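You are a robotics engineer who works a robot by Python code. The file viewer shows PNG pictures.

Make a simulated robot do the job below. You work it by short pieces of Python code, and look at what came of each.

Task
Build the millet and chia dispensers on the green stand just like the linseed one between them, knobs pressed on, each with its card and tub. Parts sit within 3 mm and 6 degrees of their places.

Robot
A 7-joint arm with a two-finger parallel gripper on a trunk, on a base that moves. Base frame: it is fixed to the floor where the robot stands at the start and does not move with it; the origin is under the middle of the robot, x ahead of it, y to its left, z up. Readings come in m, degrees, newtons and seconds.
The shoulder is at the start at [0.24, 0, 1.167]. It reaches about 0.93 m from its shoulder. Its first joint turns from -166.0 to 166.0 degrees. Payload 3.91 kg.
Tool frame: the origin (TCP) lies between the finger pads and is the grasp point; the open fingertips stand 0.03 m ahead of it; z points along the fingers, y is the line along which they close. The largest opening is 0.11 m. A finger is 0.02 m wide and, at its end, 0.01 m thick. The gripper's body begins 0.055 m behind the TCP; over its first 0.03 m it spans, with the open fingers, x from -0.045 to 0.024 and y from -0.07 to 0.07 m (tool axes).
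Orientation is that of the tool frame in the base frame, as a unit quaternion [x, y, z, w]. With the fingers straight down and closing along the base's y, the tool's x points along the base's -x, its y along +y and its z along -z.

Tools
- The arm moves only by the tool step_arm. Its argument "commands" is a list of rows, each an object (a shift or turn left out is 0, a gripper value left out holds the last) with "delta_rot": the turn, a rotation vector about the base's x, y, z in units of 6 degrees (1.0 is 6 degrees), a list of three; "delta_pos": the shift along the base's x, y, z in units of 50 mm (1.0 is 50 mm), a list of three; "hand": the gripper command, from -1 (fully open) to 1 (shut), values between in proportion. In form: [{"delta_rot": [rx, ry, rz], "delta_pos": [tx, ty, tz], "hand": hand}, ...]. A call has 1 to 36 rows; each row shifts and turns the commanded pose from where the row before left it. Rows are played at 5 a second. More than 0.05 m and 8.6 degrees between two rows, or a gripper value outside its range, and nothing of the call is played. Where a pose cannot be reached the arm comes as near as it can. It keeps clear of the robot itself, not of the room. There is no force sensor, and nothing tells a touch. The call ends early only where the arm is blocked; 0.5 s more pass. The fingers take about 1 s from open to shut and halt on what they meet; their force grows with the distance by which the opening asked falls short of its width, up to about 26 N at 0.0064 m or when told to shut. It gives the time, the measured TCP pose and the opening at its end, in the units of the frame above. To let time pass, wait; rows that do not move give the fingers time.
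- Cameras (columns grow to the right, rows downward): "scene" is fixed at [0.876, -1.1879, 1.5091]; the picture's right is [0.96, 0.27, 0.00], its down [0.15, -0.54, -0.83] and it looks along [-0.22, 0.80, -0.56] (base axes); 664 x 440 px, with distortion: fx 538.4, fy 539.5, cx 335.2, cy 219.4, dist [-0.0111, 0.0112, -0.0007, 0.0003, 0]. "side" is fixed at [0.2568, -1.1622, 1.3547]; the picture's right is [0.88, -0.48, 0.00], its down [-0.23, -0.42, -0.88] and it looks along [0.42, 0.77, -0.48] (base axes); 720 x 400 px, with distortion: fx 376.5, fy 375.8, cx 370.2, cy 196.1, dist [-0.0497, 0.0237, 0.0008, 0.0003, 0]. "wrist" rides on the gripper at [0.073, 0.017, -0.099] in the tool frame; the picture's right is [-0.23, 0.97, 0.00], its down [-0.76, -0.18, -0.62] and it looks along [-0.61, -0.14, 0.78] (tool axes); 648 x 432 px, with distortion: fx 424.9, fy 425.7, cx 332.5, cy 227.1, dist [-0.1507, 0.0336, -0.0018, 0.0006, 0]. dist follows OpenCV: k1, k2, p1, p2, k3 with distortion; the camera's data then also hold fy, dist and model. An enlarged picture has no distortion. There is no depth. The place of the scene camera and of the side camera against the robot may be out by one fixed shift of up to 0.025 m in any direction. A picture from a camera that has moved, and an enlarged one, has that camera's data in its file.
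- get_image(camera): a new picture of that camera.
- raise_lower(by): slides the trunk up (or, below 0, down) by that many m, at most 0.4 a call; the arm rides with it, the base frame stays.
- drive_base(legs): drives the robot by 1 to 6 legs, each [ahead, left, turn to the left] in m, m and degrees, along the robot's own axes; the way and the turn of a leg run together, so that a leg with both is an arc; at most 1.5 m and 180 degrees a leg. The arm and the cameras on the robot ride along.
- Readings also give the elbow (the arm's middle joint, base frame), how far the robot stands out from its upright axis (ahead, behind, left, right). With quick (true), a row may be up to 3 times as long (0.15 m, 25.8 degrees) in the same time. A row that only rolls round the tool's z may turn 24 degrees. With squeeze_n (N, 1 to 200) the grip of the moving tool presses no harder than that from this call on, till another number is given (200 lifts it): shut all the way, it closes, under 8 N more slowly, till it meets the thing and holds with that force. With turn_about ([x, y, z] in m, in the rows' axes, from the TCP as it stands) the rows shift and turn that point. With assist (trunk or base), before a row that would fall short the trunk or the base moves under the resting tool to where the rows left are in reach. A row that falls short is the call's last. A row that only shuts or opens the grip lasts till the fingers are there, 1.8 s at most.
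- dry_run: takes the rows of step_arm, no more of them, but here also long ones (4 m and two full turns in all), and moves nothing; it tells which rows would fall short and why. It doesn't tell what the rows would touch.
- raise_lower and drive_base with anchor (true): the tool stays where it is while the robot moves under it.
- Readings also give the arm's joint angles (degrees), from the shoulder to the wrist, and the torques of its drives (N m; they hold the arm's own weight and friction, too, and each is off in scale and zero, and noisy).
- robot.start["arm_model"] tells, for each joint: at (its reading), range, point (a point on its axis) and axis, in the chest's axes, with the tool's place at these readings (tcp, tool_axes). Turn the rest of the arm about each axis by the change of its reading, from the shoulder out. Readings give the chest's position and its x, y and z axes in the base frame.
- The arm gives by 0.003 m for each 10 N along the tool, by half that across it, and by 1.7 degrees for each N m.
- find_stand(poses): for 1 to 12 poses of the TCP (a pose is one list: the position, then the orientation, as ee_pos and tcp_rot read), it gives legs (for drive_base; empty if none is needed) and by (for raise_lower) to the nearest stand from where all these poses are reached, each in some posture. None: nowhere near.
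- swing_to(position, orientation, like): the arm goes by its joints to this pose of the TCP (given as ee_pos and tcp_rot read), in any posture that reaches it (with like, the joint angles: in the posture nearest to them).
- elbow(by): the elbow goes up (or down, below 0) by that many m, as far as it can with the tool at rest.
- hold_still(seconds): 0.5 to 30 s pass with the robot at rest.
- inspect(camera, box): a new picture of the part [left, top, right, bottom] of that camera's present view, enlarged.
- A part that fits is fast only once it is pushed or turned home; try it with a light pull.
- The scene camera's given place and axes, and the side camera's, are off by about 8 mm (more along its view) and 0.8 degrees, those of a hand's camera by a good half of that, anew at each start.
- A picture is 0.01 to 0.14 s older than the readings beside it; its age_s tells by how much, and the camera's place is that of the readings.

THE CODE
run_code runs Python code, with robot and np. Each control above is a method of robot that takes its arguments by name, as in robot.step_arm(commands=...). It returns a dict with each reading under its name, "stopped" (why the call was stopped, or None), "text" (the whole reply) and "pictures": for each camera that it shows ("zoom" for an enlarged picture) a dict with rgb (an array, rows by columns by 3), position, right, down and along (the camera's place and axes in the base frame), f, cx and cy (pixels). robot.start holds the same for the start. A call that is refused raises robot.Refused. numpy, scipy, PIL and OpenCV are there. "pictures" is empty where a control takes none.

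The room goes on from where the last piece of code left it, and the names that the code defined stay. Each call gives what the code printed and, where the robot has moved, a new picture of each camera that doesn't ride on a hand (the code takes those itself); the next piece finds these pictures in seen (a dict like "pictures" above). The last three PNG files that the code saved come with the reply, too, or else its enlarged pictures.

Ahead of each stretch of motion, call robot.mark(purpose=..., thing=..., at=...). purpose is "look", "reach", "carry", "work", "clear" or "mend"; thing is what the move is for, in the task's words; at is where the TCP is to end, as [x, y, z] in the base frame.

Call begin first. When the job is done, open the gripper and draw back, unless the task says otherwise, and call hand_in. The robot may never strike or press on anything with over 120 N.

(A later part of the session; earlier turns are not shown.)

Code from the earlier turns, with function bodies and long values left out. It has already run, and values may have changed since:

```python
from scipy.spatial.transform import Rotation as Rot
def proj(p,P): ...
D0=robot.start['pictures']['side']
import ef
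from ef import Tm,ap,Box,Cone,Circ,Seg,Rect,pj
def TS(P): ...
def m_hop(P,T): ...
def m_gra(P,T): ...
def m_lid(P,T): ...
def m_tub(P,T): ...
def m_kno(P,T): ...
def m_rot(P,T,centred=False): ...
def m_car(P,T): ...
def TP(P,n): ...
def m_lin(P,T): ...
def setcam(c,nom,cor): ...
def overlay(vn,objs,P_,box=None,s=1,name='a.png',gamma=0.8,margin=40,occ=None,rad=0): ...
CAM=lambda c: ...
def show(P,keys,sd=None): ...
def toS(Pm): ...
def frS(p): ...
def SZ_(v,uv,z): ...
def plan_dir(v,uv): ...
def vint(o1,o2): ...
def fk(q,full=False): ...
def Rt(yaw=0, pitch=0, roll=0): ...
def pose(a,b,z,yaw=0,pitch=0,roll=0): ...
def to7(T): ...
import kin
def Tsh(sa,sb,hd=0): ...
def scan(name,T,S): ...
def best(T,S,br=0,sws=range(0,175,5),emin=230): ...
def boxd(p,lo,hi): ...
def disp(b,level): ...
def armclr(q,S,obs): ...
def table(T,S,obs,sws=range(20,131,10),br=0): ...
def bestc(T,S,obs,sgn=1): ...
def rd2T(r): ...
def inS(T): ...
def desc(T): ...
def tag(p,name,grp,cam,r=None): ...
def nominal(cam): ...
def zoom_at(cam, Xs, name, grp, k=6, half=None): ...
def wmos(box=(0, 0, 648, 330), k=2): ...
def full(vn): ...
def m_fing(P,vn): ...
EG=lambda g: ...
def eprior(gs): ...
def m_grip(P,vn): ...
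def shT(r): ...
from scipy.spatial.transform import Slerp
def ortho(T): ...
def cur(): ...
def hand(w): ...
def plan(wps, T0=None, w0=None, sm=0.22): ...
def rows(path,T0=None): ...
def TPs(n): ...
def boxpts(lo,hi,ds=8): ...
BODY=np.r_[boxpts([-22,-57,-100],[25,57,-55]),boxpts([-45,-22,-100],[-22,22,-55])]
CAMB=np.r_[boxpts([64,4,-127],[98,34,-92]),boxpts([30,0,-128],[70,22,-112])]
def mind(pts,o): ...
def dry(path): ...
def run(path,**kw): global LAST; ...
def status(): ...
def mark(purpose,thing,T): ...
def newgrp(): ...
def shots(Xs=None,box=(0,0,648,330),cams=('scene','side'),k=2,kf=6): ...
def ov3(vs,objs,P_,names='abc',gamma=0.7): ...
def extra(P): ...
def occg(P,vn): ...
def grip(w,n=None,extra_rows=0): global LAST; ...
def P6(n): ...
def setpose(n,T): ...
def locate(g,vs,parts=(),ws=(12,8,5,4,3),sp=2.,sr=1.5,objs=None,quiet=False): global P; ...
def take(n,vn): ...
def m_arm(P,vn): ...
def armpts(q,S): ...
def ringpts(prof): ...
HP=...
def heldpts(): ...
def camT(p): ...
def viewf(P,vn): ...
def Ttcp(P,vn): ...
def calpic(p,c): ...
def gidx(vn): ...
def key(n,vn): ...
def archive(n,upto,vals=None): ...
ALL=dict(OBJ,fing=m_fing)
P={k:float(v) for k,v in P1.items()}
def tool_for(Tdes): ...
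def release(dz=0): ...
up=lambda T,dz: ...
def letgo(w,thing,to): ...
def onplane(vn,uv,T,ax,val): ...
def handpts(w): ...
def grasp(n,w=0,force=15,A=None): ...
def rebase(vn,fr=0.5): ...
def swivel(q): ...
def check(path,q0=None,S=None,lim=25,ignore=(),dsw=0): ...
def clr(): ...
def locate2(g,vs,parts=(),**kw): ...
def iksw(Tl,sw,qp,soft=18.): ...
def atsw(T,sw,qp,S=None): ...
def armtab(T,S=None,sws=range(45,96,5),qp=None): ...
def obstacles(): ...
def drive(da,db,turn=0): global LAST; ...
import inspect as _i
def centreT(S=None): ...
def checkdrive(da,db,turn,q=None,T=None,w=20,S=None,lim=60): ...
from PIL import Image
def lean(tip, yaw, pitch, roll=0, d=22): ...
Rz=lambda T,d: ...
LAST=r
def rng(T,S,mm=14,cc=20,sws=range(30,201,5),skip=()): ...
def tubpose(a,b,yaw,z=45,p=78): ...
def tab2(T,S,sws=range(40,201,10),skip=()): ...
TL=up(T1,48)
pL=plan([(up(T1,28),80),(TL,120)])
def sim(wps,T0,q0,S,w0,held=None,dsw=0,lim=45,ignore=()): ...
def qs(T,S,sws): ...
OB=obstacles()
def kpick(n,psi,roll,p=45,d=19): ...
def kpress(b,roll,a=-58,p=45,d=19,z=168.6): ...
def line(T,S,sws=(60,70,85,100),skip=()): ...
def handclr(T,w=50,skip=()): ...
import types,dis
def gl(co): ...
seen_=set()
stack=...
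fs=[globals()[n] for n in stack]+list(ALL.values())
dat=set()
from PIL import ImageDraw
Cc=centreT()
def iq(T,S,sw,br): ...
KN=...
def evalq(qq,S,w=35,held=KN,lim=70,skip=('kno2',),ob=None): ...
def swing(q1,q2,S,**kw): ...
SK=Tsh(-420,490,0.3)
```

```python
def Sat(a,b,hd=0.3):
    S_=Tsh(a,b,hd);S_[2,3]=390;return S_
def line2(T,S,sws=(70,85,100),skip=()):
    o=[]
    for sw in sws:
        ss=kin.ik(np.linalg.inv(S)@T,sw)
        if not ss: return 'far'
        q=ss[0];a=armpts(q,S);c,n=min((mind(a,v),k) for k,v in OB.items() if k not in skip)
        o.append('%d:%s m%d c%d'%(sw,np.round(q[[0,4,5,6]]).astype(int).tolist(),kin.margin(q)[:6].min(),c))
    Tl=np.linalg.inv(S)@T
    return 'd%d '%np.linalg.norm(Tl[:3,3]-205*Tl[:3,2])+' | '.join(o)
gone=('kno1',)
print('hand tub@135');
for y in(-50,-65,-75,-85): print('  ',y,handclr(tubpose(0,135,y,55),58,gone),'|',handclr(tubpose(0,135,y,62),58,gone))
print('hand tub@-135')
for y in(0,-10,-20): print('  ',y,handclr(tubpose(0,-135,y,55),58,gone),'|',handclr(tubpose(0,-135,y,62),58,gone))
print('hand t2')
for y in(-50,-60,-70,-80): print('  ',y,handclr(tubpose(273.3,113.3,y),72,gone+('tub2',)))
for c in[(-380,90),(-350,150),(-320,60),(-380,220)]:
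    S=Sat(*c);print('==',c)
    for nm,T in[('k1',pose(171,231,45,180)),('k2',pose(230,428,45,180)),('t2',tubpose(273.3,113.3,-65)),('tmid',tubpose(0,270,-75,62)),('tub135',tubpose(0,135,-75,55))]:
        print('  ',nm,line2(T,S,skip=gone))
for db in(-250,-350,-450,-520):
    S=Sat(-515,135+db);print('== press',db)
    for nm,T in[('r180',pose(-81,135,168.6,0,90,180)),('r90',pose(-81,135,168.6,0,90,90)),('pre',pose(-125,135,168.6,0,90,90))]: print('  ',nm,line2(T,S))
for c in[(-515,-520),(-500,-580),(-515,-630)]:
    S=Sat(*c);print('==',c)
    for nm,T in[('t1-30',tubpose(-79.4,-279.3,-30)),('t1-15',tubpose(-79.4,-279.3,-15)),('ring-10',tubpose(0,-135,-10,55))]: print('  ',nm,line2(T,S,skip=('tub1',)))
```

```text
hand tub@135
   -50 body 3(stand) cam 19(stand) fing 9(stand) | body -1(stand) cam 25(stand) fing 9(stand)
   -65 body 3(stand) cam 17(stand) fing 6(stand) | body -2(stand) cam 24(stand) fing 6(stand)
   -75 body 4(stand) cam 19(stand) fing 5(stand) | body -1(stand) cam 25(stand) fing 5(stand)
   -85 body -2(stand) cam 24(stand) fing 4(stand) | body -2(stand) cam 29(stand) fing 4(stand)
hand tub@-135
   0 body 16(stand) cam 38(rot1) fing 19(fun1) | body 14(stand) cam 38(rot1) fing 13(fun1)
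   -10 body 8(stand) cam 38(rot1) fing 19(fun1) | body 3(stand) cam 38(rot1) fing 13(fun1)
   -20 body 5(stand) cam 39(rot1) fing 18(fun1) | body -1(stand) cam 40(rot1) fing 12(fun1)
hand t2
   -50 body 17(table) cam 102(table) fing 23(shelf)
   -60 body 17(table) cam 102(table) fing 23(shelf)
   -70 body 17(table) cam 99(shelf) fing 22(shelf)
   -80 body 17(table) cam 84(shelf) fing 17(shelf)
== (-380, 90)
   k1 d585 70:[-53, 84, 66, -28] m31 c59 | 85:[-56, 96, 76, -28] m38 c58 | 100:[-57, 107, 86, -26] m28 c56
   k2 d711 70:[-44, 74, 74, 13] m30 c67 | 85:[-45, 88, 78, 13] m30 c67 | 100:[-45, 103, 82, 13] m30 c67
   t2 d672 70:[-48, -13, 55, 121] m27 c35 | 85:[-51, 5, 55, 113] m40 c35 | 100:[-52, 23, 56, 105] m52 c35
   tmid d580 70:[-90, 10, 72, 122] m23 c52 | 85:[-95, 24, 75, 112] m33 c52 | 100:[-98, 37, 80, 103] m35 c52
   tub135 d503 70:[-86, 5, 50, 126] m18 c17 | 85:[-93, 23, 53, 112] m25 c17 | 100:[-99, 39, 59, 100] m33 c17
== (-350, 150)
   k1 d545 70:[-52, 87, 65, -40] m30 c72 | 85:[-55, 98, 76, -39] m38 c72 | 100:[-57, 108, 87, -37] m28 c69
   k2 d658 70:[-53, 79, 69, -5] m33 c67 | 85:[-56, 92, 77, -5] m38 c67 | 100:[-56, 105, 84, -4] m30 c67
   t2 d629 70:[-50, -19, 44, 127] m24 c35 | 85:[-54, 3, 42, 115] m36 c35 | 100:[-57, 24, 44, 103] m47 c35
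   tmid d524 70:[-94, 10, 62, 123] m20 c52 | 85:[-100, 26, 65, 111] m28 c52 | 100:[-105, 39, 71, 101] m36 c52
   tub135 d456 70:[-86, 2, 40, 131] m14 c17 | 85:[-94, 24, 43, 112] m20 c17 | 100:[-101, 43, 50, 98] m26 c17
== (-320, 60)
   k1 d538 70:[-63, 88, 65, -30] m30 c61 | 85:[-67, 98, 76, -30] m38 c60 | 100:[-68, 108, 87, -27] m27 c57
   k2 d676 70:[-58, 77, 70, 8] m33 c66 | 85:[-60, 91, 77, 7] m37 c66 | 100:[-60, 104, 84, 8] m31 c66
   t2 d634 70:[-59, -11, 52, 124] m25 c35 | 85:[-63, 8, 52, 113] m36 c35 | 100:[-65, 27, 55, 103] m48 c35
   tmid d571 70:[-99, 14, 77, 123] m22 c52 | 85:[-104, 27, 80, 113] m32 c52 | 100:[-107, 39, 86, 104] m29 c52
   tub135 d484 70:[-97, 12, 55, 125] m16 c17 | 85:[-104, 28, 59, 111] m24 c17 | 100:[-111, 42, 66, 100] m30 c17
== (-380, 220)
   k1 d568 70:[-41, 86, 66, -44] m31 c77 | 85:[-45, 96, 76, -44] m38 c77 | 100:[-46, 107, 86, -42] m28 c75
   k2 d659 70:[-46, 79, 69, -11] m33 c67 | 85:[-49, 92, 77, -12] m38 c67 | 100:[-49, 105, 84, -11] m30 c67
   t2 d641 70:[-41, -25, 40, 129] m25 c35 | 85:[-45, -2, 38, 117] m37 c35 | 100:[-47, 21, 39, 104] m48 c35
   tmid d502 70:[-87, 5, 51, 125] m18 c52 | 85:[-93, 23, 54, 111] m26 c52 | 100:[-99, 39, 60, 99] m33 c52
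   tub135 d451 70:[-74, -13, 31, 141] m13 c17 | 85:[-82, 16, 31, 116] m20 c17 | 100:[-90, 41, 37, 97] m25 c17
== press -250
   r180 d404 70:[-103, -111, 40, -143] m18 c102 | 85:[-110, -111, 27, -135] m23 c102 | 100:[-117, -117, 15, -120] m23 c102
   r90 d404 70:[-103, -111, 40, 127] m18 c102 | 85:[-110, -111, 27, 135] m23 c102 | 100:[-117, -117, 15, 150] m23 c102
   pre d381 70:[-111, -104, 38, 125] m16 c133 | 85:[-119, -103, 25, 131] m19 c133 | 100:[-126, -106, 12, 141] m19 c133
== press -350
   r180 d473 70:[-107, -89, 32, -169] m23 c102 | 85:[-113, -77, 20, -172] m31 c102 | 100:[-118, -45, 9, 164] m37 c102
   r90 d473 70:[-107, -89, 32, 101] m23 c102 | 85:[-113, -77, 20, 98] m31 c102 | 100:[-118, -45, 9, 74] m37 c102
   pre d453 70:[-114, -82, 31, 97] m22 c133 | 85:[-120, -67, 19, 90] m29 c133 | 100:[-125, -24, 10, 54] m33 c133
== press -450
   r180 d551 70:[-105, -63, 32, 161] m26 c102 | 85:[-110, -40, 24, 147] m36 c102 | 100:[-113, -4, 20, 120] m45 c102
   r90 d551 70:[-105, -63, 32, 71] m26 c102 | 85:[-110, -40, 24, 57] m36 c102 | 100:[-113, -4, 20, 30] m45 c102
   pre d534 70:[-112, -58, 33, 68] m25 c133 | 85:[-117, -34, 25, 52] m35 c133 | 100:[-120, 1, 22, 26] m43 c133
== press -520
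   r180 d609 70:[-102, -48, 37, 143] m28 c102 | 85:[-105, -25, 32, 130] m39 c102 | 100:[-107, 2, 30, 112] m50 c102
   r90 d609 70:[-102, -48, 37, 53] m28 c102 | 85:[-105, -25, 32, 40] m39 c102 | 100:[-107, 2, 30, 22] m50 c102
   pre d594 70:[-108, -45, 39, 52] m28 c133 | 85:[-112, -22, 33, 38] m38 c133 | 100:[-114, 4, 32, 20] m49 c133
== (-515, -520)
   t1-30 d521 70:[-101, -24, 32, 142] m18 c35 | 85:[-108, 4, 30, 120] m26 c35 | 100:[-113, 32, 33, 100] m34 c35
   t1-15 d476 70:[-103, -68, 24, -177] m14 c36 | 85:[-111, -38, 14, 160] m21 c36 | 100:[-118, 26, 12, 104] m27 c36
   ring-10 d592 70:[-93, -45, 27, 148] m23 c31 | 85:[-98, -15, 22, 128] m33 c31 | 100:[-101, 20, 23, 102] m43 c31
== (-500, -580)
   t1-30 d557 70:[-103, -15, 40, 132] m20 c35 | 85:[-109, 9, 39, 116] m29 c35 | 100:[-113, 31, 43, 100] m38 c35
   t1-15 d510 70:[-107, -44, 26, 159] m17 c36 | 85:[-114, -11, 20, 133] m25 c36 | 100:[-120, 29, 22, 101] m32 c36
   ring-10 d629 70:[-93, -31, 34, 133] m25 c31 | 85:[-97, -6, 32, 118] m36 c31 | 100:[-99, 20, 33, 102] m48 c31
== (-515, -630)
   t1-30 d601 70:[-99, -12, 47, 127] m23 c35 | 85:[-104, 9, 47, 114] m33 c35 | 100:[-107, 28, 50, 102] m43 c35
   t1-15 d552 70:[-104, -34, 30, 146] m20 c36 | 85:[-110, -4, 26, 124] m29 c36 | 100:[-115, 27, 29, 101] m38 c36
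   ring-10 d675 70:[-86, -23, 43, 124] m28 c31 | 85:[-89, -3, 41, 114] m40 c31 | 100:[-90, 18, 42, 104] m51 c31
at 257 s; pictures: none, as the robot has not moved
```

```python
def blend(Ta,Tb,f,p):
    T=np.eye(4);T[:3,:3]=Slerp([0,1],Rot.from_matrix([Ta[:3,:3],Tb[:3,:3]]))(f).as_matrix();T[:3,3]=p;return T
HP['kno']=np.array([[r_*np.cos(t),r_*np.sin(t),z] for t in np.linspace(0,2*np.pi,12,endpoint=False) for r_,z in((17.1,16),(17.1,27.5),(10.8,0),(10.8,8))])
Snow=inS(shT(LAST))
q1=check(pL)
for c in[(-495,400),(-495,450)]:
    print('=====',c)
    SK,TK=checkdrive(c[0]-Snow[0,3],c[1]-Snow[1,3],0,q=q1,T=TL)
    Tprev,qprev,wprev=TK,q1,20
    for n,psi,b in[('kno2',-10,135),('kno1',-55,-135)]:
        Tk=kpick(n,psi,180);Tp=kpress(b,0,-95)
        print(n,'rot to pick %.0f, to press %.0f'%(np.degrees(Rot.from_matrix(Tk[:3,:3]@Tprev[:3,:3].T).magnitude()),np.degrees(Rot.from_matrix(Tk[:3,:3]@Tp[:3,:3].T).magnitude())))
        if n=='kno2': wps=[(Tm((-10,0,70))@Tk,250,50),(up(Tk,25),120),(Tk,60)]
        else: wps=[(blend(Tprev,Tk,0.15,(-150,180,170)),200),(blend(Tprev,Tk,0.45,(-110,320,130)),250),(blend(Tprev,Tk,0.85,(70,330,120)),250,50),(Tm((-10,10,50))@Tk,200),(Tk,60)]
        q2,_=sim(wps,Tprev,qprev,SK,wprev,ignore=('kno2',) if n=='kno1' else ())
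        hT=np.linalg.inv(Tk)@Tm((P[n+'.a'],P[n+'.b'],0))
        wps=[(Tm((-5,10,50))@Tk,120),(blend(Tk,Tp,0.2,(60,345,120)),250),(blend(Tk,Tp,0.55,(-120,315,130)),250),(blend(Tk,Tp,0.85,(-160,185,170)),250)]+([(Tm((-40,15,0))@Tp,250)] if b<0 else [])+[(Tp,80)]
        for dsw in(-10,10,0): q3,_=sim(wps,Tk,q2,SK,34,held=(n,hT),dsw=dsw,ignore=('kno2',))
        Tprev,qprev,wprev=Tp,q3,46
```

```text
rows 7 | near: fing-carM 8@1, fing-lid2 18@0 | q_end [-59. 112.  73.  92.  67. 105.  51.] sw 85..85 end 85 margins [104.  12.  71.  51.  94.  10. 121.] 
===== (-495, 400)
near: fing-carM 26@0.13 | end tool pos [-10.59 478.21 436.83] yaw 90.00 pitch -0.00 rollx 0.00 shoulder [-495.  400.  389.] centre a range [-735. -724.]
kno2 rot to pick 90, to press 173
rows 20 | near: fing-kno2 5@19, fing-table 7@19, body-table 43@19 | q_end [-45.  76. 105.  77. 132.  35. -45.] sw 85..87 end 87 margins [105.  12.  42.  51.  32.  10. 121.] 
rows 30 | near: held-table 1@0, fing-table 8@0, held-rot2 22@29, fing-rot2 31@29, held-stand 38@29, held-hop2 40@29, held-hou2 42@29, body-table 44@0, held-fun2 44@29 | q_end [-15.  97. 104. 131. 134.  95.  61.] sw 77..77 end 77 margins [110.  26.  32.   0.  13.  18. 111.] UNREACHED [17]
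rows 30 | near: held-table 1@0, fing-table 8@0, held-rot2 22@29, fing-rot2 31@29, held-stand 38@29, held-hop2 40@29, held-hou2 42@29, body-table 44@0, held-fun2 44@29 | q_end [-16.  96. 103. 131. 135.  97.  63.] sw 79..97 end 79 margins [104.  28.  35.   0.  12.  16. 109.] UNREACHED [17]
rows 30 | near: held-table 1@0, fing-table 8@0, held-rot2 22@29, fing-rot2 31@29, held-stand 38@29, held-hop2 40@29, held-hou2 42@29, body-table 44@0, held-fun2 44@29 | q_end [-16.  96. 103. 131. 135.  97.  63.] sw 79..87 end 79 margins [107.  28.  35.   0.  12.  16. 109.] UNREACHED [17]
kno1 rot to pick 142, to press 142
rows 27 | near: fing-kno1 0@23, fing-table 7@26, fing-rot2 34@0, body-table 43@26, body-stand 43@21, fing-stand 44@7 | q_end [-33.  81. 111.  75.  76.  24.  25.] sw 79..79 end 79 margins [105.  28.  36.   4.  29.  18. 110.] 
rows 31 | near: held-table 1@0, fing-table 8@0, held-rot1 22@30, fing-rot1 31@30, held-fun1 36@30, held-stand 38@30, held-hop1 39@30, held-hou1 41@30, body-table 44@0 | q_end [ 28.  99. 110.  82. 121.  88.  66.] sw 69..69 end 69 margins [107.  18.  29.   3.  34.  23. 106.] 
rows 31 | near: held-table 1@0, fing-table 8@0, held-rot1 22@30, fing-rot1 31@30, held-fun1 36@30, held-stand 38@30, held-hop1 39@30, held-hou1 41@30, body-table 44@0 | q_end [ 26.  93. 103.  82. 128.  93.  70.] sw 78..89 end 78 margins [102.  28.  43.   3.  30.  16. 102.] 
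rows 31 | near: held-table 1@0, fing-table 8@0, held-rot1 22@30, fing-rot1 31@30, held-fun1 36@30, held-stand 38@30, held-hop1 39@30, held-hou1 41@30, body-table 44@0 | q_end [ 26.  93. 103.  82. 128.  93.  70.] sw 78..79 end 78 margins [104.  28.  36.   3.  32.  16. 102.] 
===== (-495, 450)
near: fing-carM 26@0.10 | end tool pos [-10.59 528.21 436.83] yaw 90.00 pitch -0.00 rollx 0.00 shoulder [-495.  450.  389.] centre a range [-735. -724.]
kno2 rot to pick 90, to press 173
rows 20 | near: fing-kno2 5@19, fing-table 7@19, body-table 43@19 | q_end [-40.  76. 105.  77. 137.  37. -52.] sw 85..87 end 87 margins [105.  12.  42.  50.  27.  10. 120.] 
rows 30 | near: held-table 1@0, fing-table 8@0, held-rot2 22@29, fing-rot2 31@29, held-stand 38@29, held-hop2 40@29, held-hou2 42@29, body-table 44@0, held-fun2 44@29 | q_end [ -7.  97. 104. 124. 132.  96.  61.] sw 77..77 end 77 margins [119.  27.  34.   4.  16.  17. 111.] 
rows 30 | near: held-table 1@0, fing-table 8@0, held-rot2 22@29, fing-rot2 31@29, held-stand 38@29, held-hop2 40@29, held-hou2 42@29, body-table 44@0, held-fun2 44@29 | q_end [ -7.  97. 104. 124. 132.  96.  61.] sw 77..97 end 77 margins [114.  27.  37.   4.  14.  16. 111.] 
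rows 30 | near: held-table 1@0, fing-table 8@0, held-rot2 22@29, fing-rot2 31@29, held-stand 38@29, held-hop2 40@29, held-hou2 42@29, body-table 44@0, held-fun2 44@29 | q_end [ -7.  97. 104. 124. 132.  96.  61.] sw 77..87 end 77 margins [116.  27.  37.   4.  14.  16. 111.] 
kno1 rot to pick 142, to press 142
rows 27 | near: fing-kno1 0@23, fing-table 7@26, fing-rot2 34@0, body-table 43@26, body-stand 43@21, fing-stand 44@7 | q_end [-27.  82. 112.  74.  80.  22.  16.] sw 77..77 end 77 margins [114.  26.  35.   8.  32.  19. 111.] 
rows 31 | near: held-table 1@0, fing-table 8@0, held-rot1 22@30, fing-rot1 31@30, held-fun1 36@30, held-stand 38@30, held-hop1 39@30, held-hou1 41@30, body-table 44@0 | q_end [ 37.  98. 112.  68. 118.  85.  71.] sw 67..67 end 67 margins [116.  17.  27.   7.  36.  25. 101.] 
rows 31 | near: held-table 1@0, fing-table 8@0, held-rot1 22@30, fing-rot1 31@30, held-fun1 36@30, held-stand 38@30, held-hop1 39@30, held-hou1 41@30, body-table 44@0 | q_end [ 35.  91. 102.  68. 128.  90.  74.] sw 79..87 end 79 margins [111.  29.  43.   7.  32.  16.  98.] 
rows 31 | near: held-table 1@0, fing-table 8@0, held-rot1 22@30, fing-rot1 31@30, held-fun1 36@30, held-stand 38@30, held-hop1 39@30, held-hou1 41@30, body-table 44@0 | q_end [ 35.  93. 104.  68. 126.  90.  74.] sw 77..77 end 77 margins [113.  26.  35.   7.  35.  18.  98.]
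at 257 s; pictures: none, as the robot has not moved
```

```python
def steep(T,p):
    # turn the tool about a level axis so that it leans p degrees from the vertical
    z=T[:3,2];ang=np.degrees(np.arccos(-z[2]));ax=np.cross(z,[0,0,-1.]);U=T.copy()
    if ang>p: U[:3,:3]=Rot.from_rotvec(ax/np.linalg.norm(ax)*np.radians(ang-p)).as_matrix()@T[:3,:3]
    return U
def carry_wps(Tk,Tp,b):
    w=[(Tm((-3,5,45))@Tk,120),(steep(blend(Tk,Tp,0.2,(60,335,105)),35),250),(steep(blend(Tk,Tp,0.5,(-115,305,110)),20),250)]
    if b<0: w+=[(steep(blend(Tk,Tp,0.68,(-165,140,150)),25),250),(blend(Tk,Tp,0.97,(-155,-110,182)),250),(Tp,100)]
    else: w+=[(steep(blend(Tk,Tp,0.88,(-150,180,170)),38),250),(Tp,100)]
    return w
def back_wps(Tp,Tk):
    return [(Tm((-25,0,5))@Tp,100),(steep(blend(Tp,Tk,0.32,(-165,140,150)),25),250),(steep(blend(Tp,Tk,0.5,(-115,305,115)),20),250),(steep(blend(Tp,Tk,0.82,(70,325,125)),35),250,52),(Tm((-8,12,55))@Tk,200),(Tk,60)]
for c in[(-495,450),(-485,430)]:
    print('=====',c)
    SK,TK=checkdrive(c[0]-Snow[0,3],c[1]-Snow[1,3],0,q=q1,T=TL)
    Tk=kpick('kno2',-40,180);Tp=kpress(-135,0,-110)
    q2,_=sim([(Tm((-10,8,70))@Tk,250,52),(up(Tk,25),120),(Tk,60)],TK,q1,SK,20)
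    hT=np.linalg.inv(Tk)@Tm((P['kno2.a'],P['kno2.b'],0))
    for dsw in(-12,12,0): q3,_=sim(carry_wps(Tk,Tp,-135),Tk,q2,SK,34,held=('kno2',hT),dsw=dsw)
    q3,_=sim([(kpress(-135,0,-52),30)],Tp,q3,SK,34,held=('kno2',hT))
    Tk=kpick('kno1',-55,180)
    q4,_=sim(back_wps(Tp,Tk),Tp,q3,SK,46,ignore=('kno2',))
    hT=np.linalg.inv(Tk)@Tm((P['kno1.a'],P['kno1.b'],0));Tp=kpress(135,0,-110)
    for dsw in(-12,12,0): q5,_=sim(carry_wps(Tk,Tp,135),Tk,q4,SK,34,held=('kno1',hT),dsw=dsw,ignore=('kno2',))
```

```text
===== (-495, 450)
near: fing-carM 26@0.10 | end tool pos [-10.59 528.21 436.83] yaw 90.00 pitch -0.00 rollx 0.00 shoulder [-495.  450.  389.] centre a range [-735. -724.]
rows 17 | near: fing-kno2 2@16, fing-table 7@16, body-table 43@16 | q_end [-41.  76. 104.  65.  78.  29.  26.] sw 85..86 end 86 margins [105.  12.  43.  55.  82.  10. 121.] 
rows 28 | near: held-table 1@0, fing-table 8@0, held-rot1 37@27, body-table 44@0 | q_end [ 36.  94. 106.  70. 124.  89.  71.] sw 74..74 end 74 margins [118.  24.  34.  14.  40.  22. 101.] 
rows 28 | near: held-table 1@0, fing-table 8@0, held-rot1 37@27, body-table 44@0 | q_end [ 35.  89.  98.  70. 132.  94.  74.] sw 84..98 end 84 margins [113.  33.  48.  14.  32.  16.  98.] 
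rows 28 | near: held-table 1@0, fing-table 8@0, held-rot1 37@27, body-table 44@0 | q_end [ 35.  89.  98.  70. 132.  94.  74.] sw 84..86 end 84 margins [115.  33.  43.  14.  32.  16.  98.] 
rows 15 | near: held-hou1 -2@14, held-rot1 3@9, fing-hou1 5@14, fing-rot1 11@14, held-hop1 12@14, held-fun1 15@14, fing-hop1 18@14, fing-pegs 22@14, body-hop1 22@14, fing-fun1 25@14, held-gra1 26@14, held-stand 27@11, held-pegs 28@14, fing-stand 29@12, fing-gra1 32@14 | q_end [ 34.  88.  98.  62. 132.  88.  81.] sw 84..84 end 84 margins [129.  35.  49.  60.  32.  21.  91.] 
rows 29 | near: fing-kno1 2@26, fing-table 7@28, fing-stand 42@11, body-table 43@28 | q_end [-28.  78. 107.  74.  86.  27.  15.] sw 84..84 end 84 margins [115.  32.  40.  14.  32.  17.  98.] 
rows 25 | near: held-table 1@0, fing-table 8@0, held-rot2 37@24, body-stand 42@4, body-table 44@0 | q_end [ -5. 101. 107. 125. 129.  94.  56.] sw 72..72 end 72 margins [117.  22.  31.  12.  35.  21. 116.] 
rows 25 | near: held-table 1@0, fing-table 8@0, held-rot2 37@24, body-stand 42@4, body-table 44@0 | q_end [ -6.  96. 104. 125. 132.  98.  59.] sw 78..96 end 78 margins [112.  28.  43.  12.  32.  16. 113.] 
rows 25 | near: held-table 1@0, fing-table 8@0, held-rot2 37@24, body-stand 42@4, body-table 44@0 | q_end [ -6.  96. 104. 125. 132.  98.  59.] sw 78..84 end 78 margins [114.  28.  40.  12.  32.  16. 113.] 
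===== (-485, 430)
near: fing-carM 27@0.10 | end tool pos [ -0.59 508.21 436.83] yaw 90.00 pitch -0.00 rollx 0.00 shoulder [-485.  430.  389.] centre a range [-725. -724.]
rows 17 | near: fing-kno2 2@16, fing-table 7@16, body-table 43@16 | q_end [-44.  76. 104.  68.  78.  29.  28.] sw 85..86 end 86 margins [105.  12.  43.  55.  83.  10. 121.] 
rows 28 | near: held-table 1@0, fing-table 8@0, held-rot1 37@27, body-table 44@0 | q_end [ 33.  95. 106.  77. 124.  91.  68.] sw 74..74 end 74 margins [114.  24.  33.  11.  40.  21. 104.] 
rows 28 | near: held-table 1@0, fing-table 8@0, held-rot1 37@27, body-table 44@0 | q_end [ 32.  91. 101.  77. 129.  95.  70.] sw 81..98 end 81 margins [109.  31.  46.  11.  35.  16. 102.] 
rows 28 | near: held-table 1@0, fing-table 8@0, held-rot1 37@27, body-table 44@0 | q_end [ 32.  91. 101.  77. 129.  95.  70.] sw 81..86 end 81 margins [111.  31.  42.  11.  35.  16. 102.] 
rows 15 | near: held-hou1 -2@14, held-rot1 3@9, fing-hou1 5@14, fing-rot1 11@14, held-hop1 12@14, held-fun1 15@14, fing-hop1 18@14, fing-pegs 22@14, body-hop1 22@14, fing-fun1 25@14, held-gra1 26@14, held-stand 27@11, held-pegs 28@14, fing-stand 29@12, fing-gra1 32@14 | q_end [ 30.  90. 101.  70. 130.  89.  77.] sw 81..81 end 81 margins [132.  33.  46.  68.  34.  20.  95.] 
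rows 29 | near: fing-kno1 2@26, fing-table 7@28, fing-stand 42@11, body-table 43@28 | q_end [-31.  80. 109.  77.  85.  25.  15.] sw 81..81 end 81 margins [112.  30.  38.  11.  35.  17. 102.] 
rows 25 | near: held-table 1@0, fing-table 8@0, held-rot2 37@24, body-stand 42@4, body-table 44@0 | q_end [ -6. 104. 108. 129. 128.  93.  53.] sw 69..69 end 69 margins [115.  19.  29.   9.  36.  22. 119.] 
rows 25 | near: held-table 1@0, fing-table 8@0, held-rot2 37@24, body-stand 42@4, body-table 44@0 | q_end [ -8.  97. 104. 129. 132.  99.  58.] sw 77..93 end 77 margins [109.  27.  43.   9.  32.  16. 114.] 
rows 25 | near: held-table 1@0, fing-table 8@0, held-rot2 37@24, body-stand 42@4, body-table 44@0 | q_end [ -8.  97. 104. 129. 132.  99.  58.] sw 77..81 end 77 margins [111.  27.  38.   9.  32.  16. 114.]
at 257 s; pictures: none, as the robot has not moved
```

```python
run(pL)
Tk=kpick('kno2',-40,180)
mark('reach','chia knob',Tk)
Snow=inS(shT(LAST))
drive(-495-Snow[0,3],450-Snow[1,3],0)
g,vs=shots(np.array([0,70,300.]),kf=3)
A=locate(g,vs,['carM','carC','lid1','lid2'])
ov3(vs,ALL,P)
```

```text
t 258.7 read pos [ -0.02 135.23 440.06] yaw 90.05 pitch 0.07 rollx 0.09 | read-cmd [-0.6 -0.   3.2] rot [0.07 0.09 0.05] | w 20.1 | q [-58.8, 112.0, 72.5, 91.4, 66.7, 105.8, 51.1] elbow [-288.  323.  537.] trunk [-0.685, -0.003]
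None
t 262.1 read pos [-11.28 521.21 440.66] yaw 89.89 pitch 0.07 rollx 0.09 | read-cmd [0. 0. 0.] rot [-0. -0. -0.] | w 20.1 | q [-58.9, 112.0, 72.4, 91.5, 66.6, 105.8, 51.2] elbow [-297.  714.  534.] trunk [-0.685, -0.003]
shoulder [-496.  446.  388.] centre [-734.  441. -780.] [0.1263, 0.3149, -18.8]
{'g65w': (54, 0.73), 'g65c': (3382, 0.2), 'g65i': (3449, 0.21)}
tool pos [-11.18 521.25 441.08] yaw 89.88 pitch 0.07 rollx 0.09 | minus cmd [0.11 0.04 0.42] [ 0.   -0.01 -0.01] e [ 0.11 -0.    0.42 -0.   -0.01 -0.01] sd [0.95 1.42 1.08 0.3  0.3  0.3 ]
carM.a=-0.31(0.33), carM.b=135.34(0.35), carM.z=325.59(0.12), carM.rx=0.20(0.28), carM.ry=-0.07(0.40), carM.t=-0.05(0.17)
carC.a=-1.31(0.28), carC.b=-133.91(0.24), carC.z=325.56(0.09), carC.rx=0.07(0.22), carC.ry=0.12(0.33), carC.t=0.13(0.15)
lid1.a=-0.99(0.06), lid1.b=-134.64(0.15), lid1.z=313.58(0.06), lid1.rx=-0.08(0.08), lid1.ry=-0.01(0.09), lid1.t=-179.71(0.10)
lid2.a=-0.29(0.08), lid2.b=136.06(0.24), lid2.z=313.70(0.07), lid2.rx=0.08(0.09), lid2.ry=0.08(0.10), lid2.t=0.11(0.13)
at 262 s; pictures: scene, side, a.png, b.png, c.png
```

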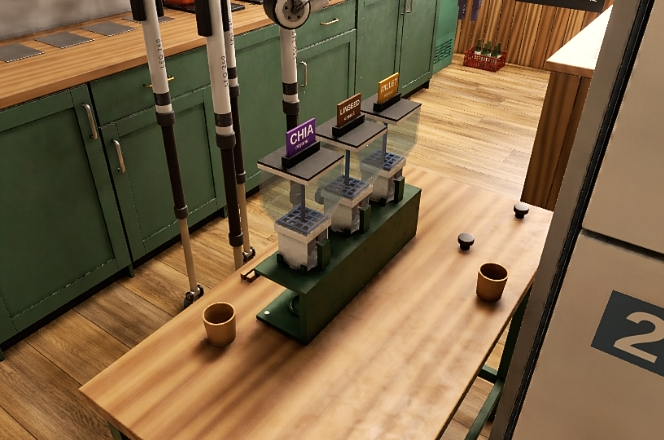

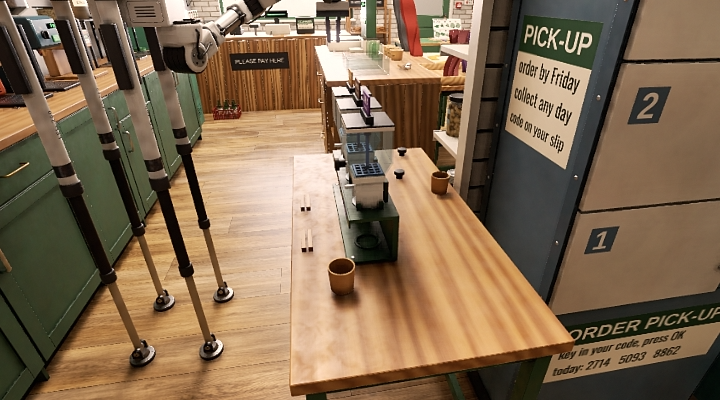

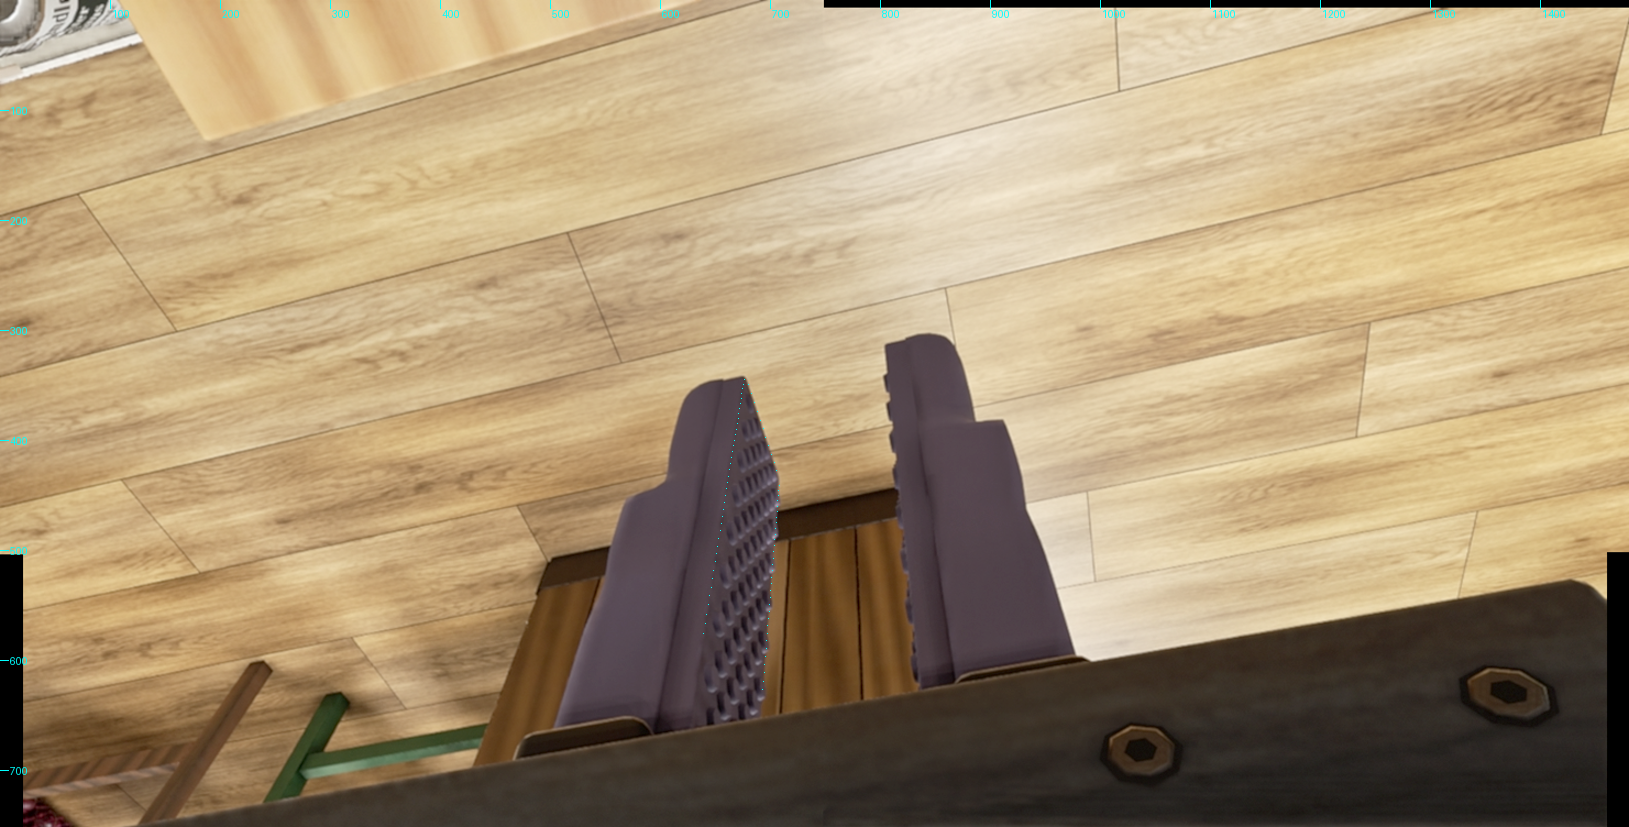

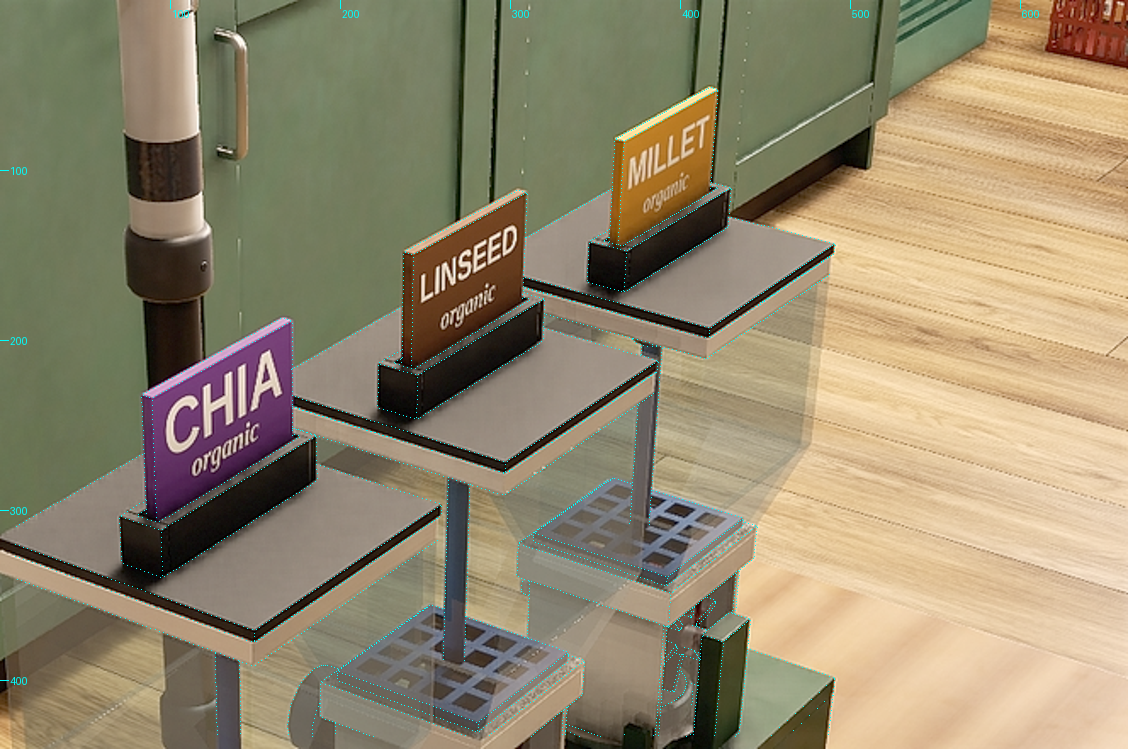

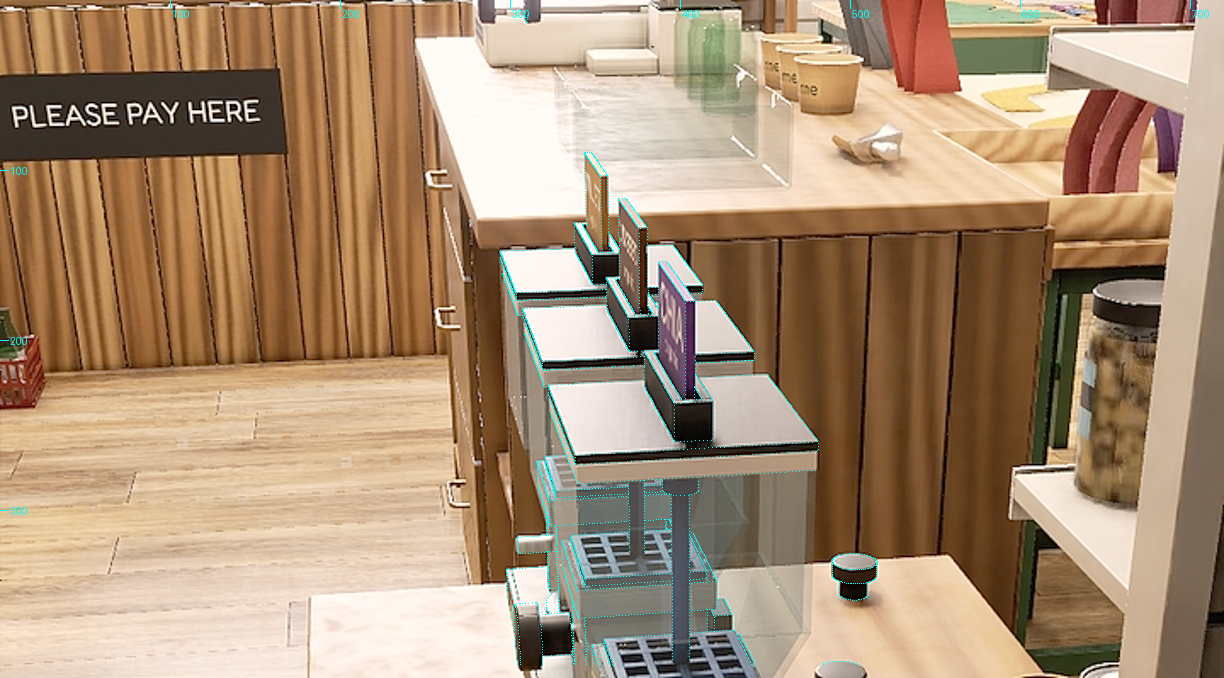

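```python
def gon(T,R,z0,z1,sides=True):
    V=[(R*np.cos(np.radians(30*i)),R*np.sin(np.radians(30*i))) for i in range(13)]
    o=[ef.Seg(T,(*V[i],z1),(*V[i+1],z1)) for i in range(12)]+[ef.Cone(T,z0,z1-0.3,R*0.955,ed='')]
    o+=[ef.Seg(T,(*V[i],z0),(*V[i+1],z0)) for i in range(12)]
    if sides: o+=[ef.Seg(T,(*V[i],z0),(*V[i],z1)) for i in range(12)]
    return o
def phase(Tf,views,name):
    out=[]
    for t0 in(0,10,20):
        Q=dict(P);Q.update(ph=t0,gR=17.35,gx=0.,gy=0.,gz=0.)
        ob={'g':lambda Q,vn:gon(TS(Q)@Tf@Tm((Q['gx'],Q['gy'],Q['gz']),rz=Q['ph']),Q['gR'],16,27.5)}
        Q,sd=ef.fit(Q,['ph','gR','gx','gy','gz'],ob,viewf,views,ws=(6,4,3,3,2),ds=0.7,prior={'ph':(t0,30),'gR':(17.35,0.3),'gx':(0,.7),'gy':(0,.7),'gz':(0,.5)},occ=occg)
        print(name,t0,'->',np.round([Q[k] for k in('ph','gR','gx','gy','gz')],2),round(sd['ph'],2));out.append(Q)
    return out,ob
o1,ob1=phase(Tm((P['kno1.a'],P['kno1.b'],0)),['g41w','g47w','g36c'],'k1')
o2,ob2=phase(Tm((P['kno2.a'],P['kno2.b'],0)),['g36c','g37c','g36i'],'k2')
def crop(vn,ob,Q,X,r,fn,k=5):
    v=viewf(Q,vn);u=ef.pj(v,np.array([ap(TS(Q),X)]))[0];overlay(vn,ob,Q,(int(u[0]-r),int(u[1]-r),int(u[0]+r),int(u[1]+r)),k,fn,0.6,occ=occg)
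crop('g41w',ob1,o1[1],[171,231,22],95,'a.png',3.5);crop('g36c',ob2,o2[1],[230,428,20],60,'b.png')
```

```text
{'g41w': (279, 0.79), 'g47w': (224, 0.69), 'g36c': (146, 0.59)}
k1 0 -> [ 0.9  17.54  0.05 -0.13 -0.02] 0.28
{'g41w': (312, 0.45), 'g47w': (260, 0.59), 'g36c': (167, 0.36)}
k1 10 -> [13.01 17.8  -0.05  0.08 -0.09] 0.24
{'g41w': (310, 0.39), 'g47w': (258, 0.56), 'g36c': (176, 0.46)}
k1 20 -> [13.93 17.77 -0.06  0.07 -0.08] 0.28
{'g36c': (262, 0.63), 'g37c': (139, 0.66), 'g36i': (332, 0.35)}
k2 0 -> [ 2.04 17.83 -0.02 -0.32  0.23] 0.47
{'g36c': (276, 0.53), 'g37c': (134, 0.67), 'g36i': (316, 0.25)}
k2 10 -> [ 6.53 17.68  0.01 -0.29  0.12] 0.54
{'g36c': (255, 0.67), 'g37c': (120, 0.73), 'g36i': (309, 0.27)}
k2 20 -> [18.22 17.61 -0.02 -0.42  0.2 ] 0.7
Traceback (most recent call last):
  File "code144", line 19, in <module>
    crop('g41w',ob1,o1[1],[171,231,22],95,'a.png',3.5);crop('g36c',ob2,o2[1],[230,428,20],60,'b.png')
    ~~~~^^^^^^^^^^^^^^^^^^^^^^^^^^^^^^^^^^^^^^^^^^^^^^
  File "code144", line 18, in crop
    v=viewf(Q,vn);u=ef.pj(v,np.array([ap(TS(Q),X)]))[0];overlay(vn,ob,Q,(int(u[0]-r),int(u[1]-r),int(u[0]+r),int(u[1]+r)),k,fn,0.6,occ=occg)
                                                        ~~~~~~~^^^^^^^^^^^^^^^^^^^^^^^^^^^^^^^^^^^^^^^^^^^^^^^^^^^^^^^^^^^^^^^^^^^^^^^^^^^^^
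  File "code13", line 241, in overlay
    im=crop(PIC[vn],*box,s,None,100 if s<2 else 50,gamma);d=ImageDraw.Draw(im)
TypeError: crop() takes from 6 to 7 positional arguments but 9 were given
at 262 s; pictures: none, as the robot has not moved
```

```python
import linecache,ast
def crop2(vn,ob,Q,X,r,fn,k=5):
    v=viewf(Q,vn);u=ef.pj(v,np.array([ap(TS(Q),X)]))[0];overlay(vn,ob,Q,(int(u[0]-r),int(u[1]-r),int(u[0]+r),int(u[1]+r)),k,fn,0.6,occ=occg)
defs={}
for k in sorted((k for k in linecache.cache if k.startswith('code') and k[4:].isdigit()),key=lambda s:int(s[4:])):
    src=''.join(linecache.cache[k][2])
    try: tr=ast.parse(src)
    except Exception: continue
    for nd in tr.body:
        if isinstance(nd,ast.FunctionDef): defs.setdefault(nd.name,[]).append((k,ast.get_source_segment(src,nd)))
print({n:[k for k,_ in v] for n,v in defs.items() if len(v)>1 and int(v[-1][0][4:])>75})
exec(defs['crop'][-2][1]);print(defs['crop'][-2])
crop2('g41w',ob1,o1[2],[171,231,22],95,'a.png',3.5);crop2('g36c',ob2,o2[1],[230,428,20],60,'b.png')
```

```text
{'crop': ['code7', 'code144']}
('code7', "def crop(M,x0,y0,w,h,s=1,name='a.png',step=50,gamma=1.0,pts=None,lines=None):\n    x0,y0=int(x0),int(y0)\n    im=Image.fromarray(M['rgb']).crop((x0,y0,x0+w,y0+h)).resize((int(w*s),int(h*s)),Image.BICUBIC)\n    if gamma!=1: im=Image.fromarray((255*(np.array(im)/255.)**gamma).astype(np.uint8))\n    d=ImageDraw.Draw(im)\n    T=lambda u,v:((u-x0+0.5)*s-0.5,(v-y0+0.5)*s-0.5)\n    if step:\n        for x in range((x0//step+1)*step,x0+w,step):\n            X=T(x,0)[0];d.line([X,0,X,8],fill=(0,255,255));d.text((X+2,8),str(x),fill=(0,255,255))\n        for y in range((y0//step+1)*step,y0+h,step):\n            Y=T(0,y)[1];d.line([0,Y,8,Y],fill=(0,255,255));d.text((10,Y-5),str(y),fill=(0,255,255))\n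    if pts is not None:\n        for u,v in proj(M,pts):\n            X,Y=T(u,v);d.ellipse([X-2,Y-2,X+2,Y+2],outline=(255,0,255))\n    if lines is not None:\n        for L in lines:\n            q=[T(u,v) for u,v in proj(M,L)];d.line(q,fill=(0,255,255),width=1)\n    if name: im.save(name)\n    return im")
at 262 s; pictures: none, as the robot has not moved
```

```python
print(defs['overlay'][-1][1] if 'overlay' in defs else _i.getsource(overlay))
def crop2(vn,ob,Q,X,r,fn,k=5):
    v=viewf(Q,vn);u=ef.pj(v,np.array([ap(TS(Q),X)]))[0];overlay(vn,ob,Q,(int(u[0]-r),int(u[1]-r),2*r,2*r),k,fn,0.6,occ=occg)
crop2('g41w',ob1,o1[2],[171,231,22],95,'a.png',3.5);crop2('g36c',ob2,o2[1],[230,428,20],60,'b.png')
```

```text
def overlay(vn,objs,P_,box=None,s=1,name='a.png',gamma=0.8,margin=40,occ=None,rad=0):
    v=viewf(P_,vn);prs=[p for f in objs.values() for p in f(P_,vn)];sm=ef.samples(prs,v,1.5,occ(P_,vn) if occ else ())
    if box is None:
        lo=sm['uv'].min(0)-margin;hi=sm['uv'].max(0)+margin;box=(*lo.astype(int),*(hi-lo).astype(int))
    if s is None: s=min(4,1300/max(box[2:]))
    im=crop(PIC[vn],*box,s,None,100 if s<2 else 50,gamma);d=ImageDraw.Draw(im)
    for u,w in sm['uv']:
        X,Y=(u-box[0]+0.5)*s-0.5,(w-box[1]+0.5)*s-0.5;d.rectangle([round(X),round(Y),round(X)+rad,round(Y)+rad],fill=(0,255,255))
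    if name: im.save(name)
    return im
at 262 s; pictures: a.png, b.png
```

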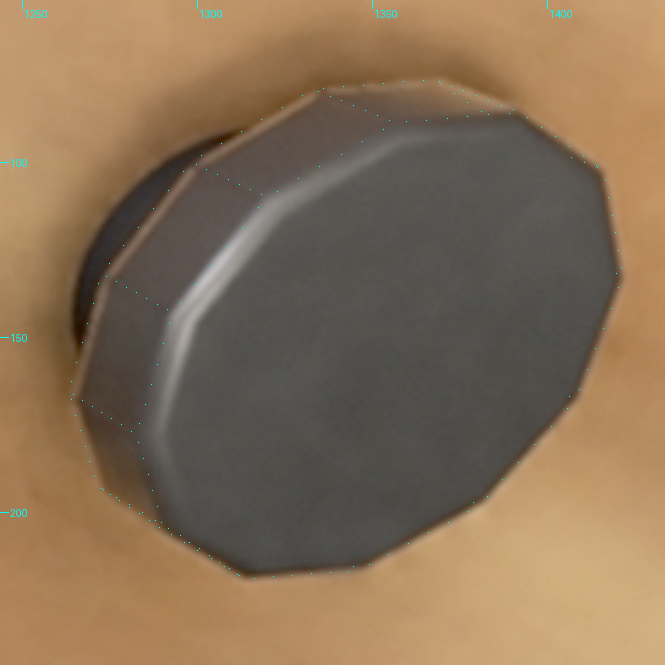

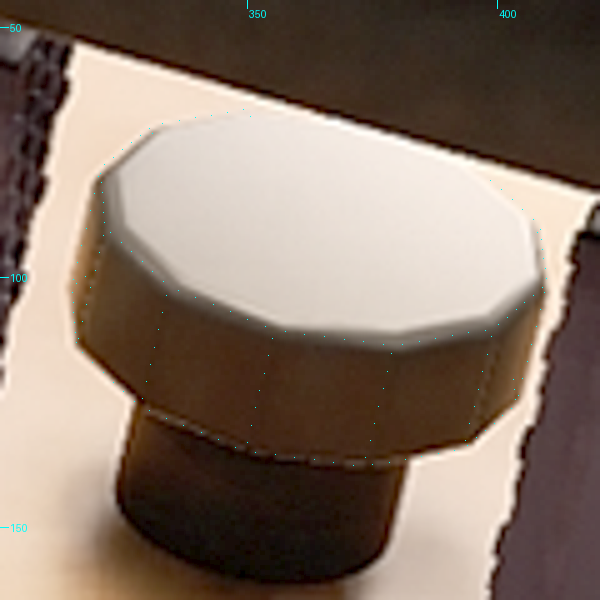

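```python
Tk=Tm((1.0,0.4,-0.3))@kpick('kno2',-34,180)
path=plan([(Tm((-10,8,70))@Tk,250,52),(up(Tk,25),120),(Tk,50)])
check(path,lim=50);assert dry(path)
run(path);clr()
g,vs=shots(np.array([230,428,25.]),kf=6)
A=locate(g,vs,['kno2'])
print(np.round(np.linalg.inv(A)@[P['kno2.a'],P['kno2.b'],22,1],2))
ov3(vs,ALL,P)
```

```text
rows 18 | near: fing-kno2 2@16, fing-table 7@17, body-table 42@17 | q_end [-42.  76. 104.  68.  91.  28.  10.] sw 84..86 end 86 margins [105.  11.  43.  55.  72.  10. 121.] 
dry: every row is in reach
t 265.8 read pos [219.22 433.95  38.26] yaw 145.98 pitch -44.85 rollx 0.09 | read-cmd [-0.6 -1.9  3.1] rot [ 0.03  0.16 -0.09] | w 51.8 | q [-43.3, 68.6, 92.7, 69.1, 101.7, 35.7, 10.6] elbow [-230.  649.  258.] trunk [-0.685, -0.003]
sw 100.4 arm clearance 75 (kno2)
{'g66w': (200, 0.83), 'g66c': (193, 0.4), 'g66i': (1932, 0.33)}
tool pos [218.63 434.52  37.83] yaw 146.00 pitch -44.90 rollx 0.14 | minus cmd [-1.18 -1.28  2.7 ] [-0.03  0.14 -0.1 ] e [-0.38  0.74 -0.43 -0.06 -0.   -0.01] sd [0.11 0.27 0.22 0.25 0.21 0.22]
kno2.a=230.21(0.15), kno2.b=427.62(0.32), kno2.z=-0.17(0.17), kno2.rx=-0.54(0.36), kno2.ry=-1.26(0.34), kno2.t=0.00
[-1.64 -0.81 20.72  1.  ]
at 266 s; pictures: scene, side, a.png, b.png, c.png
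```

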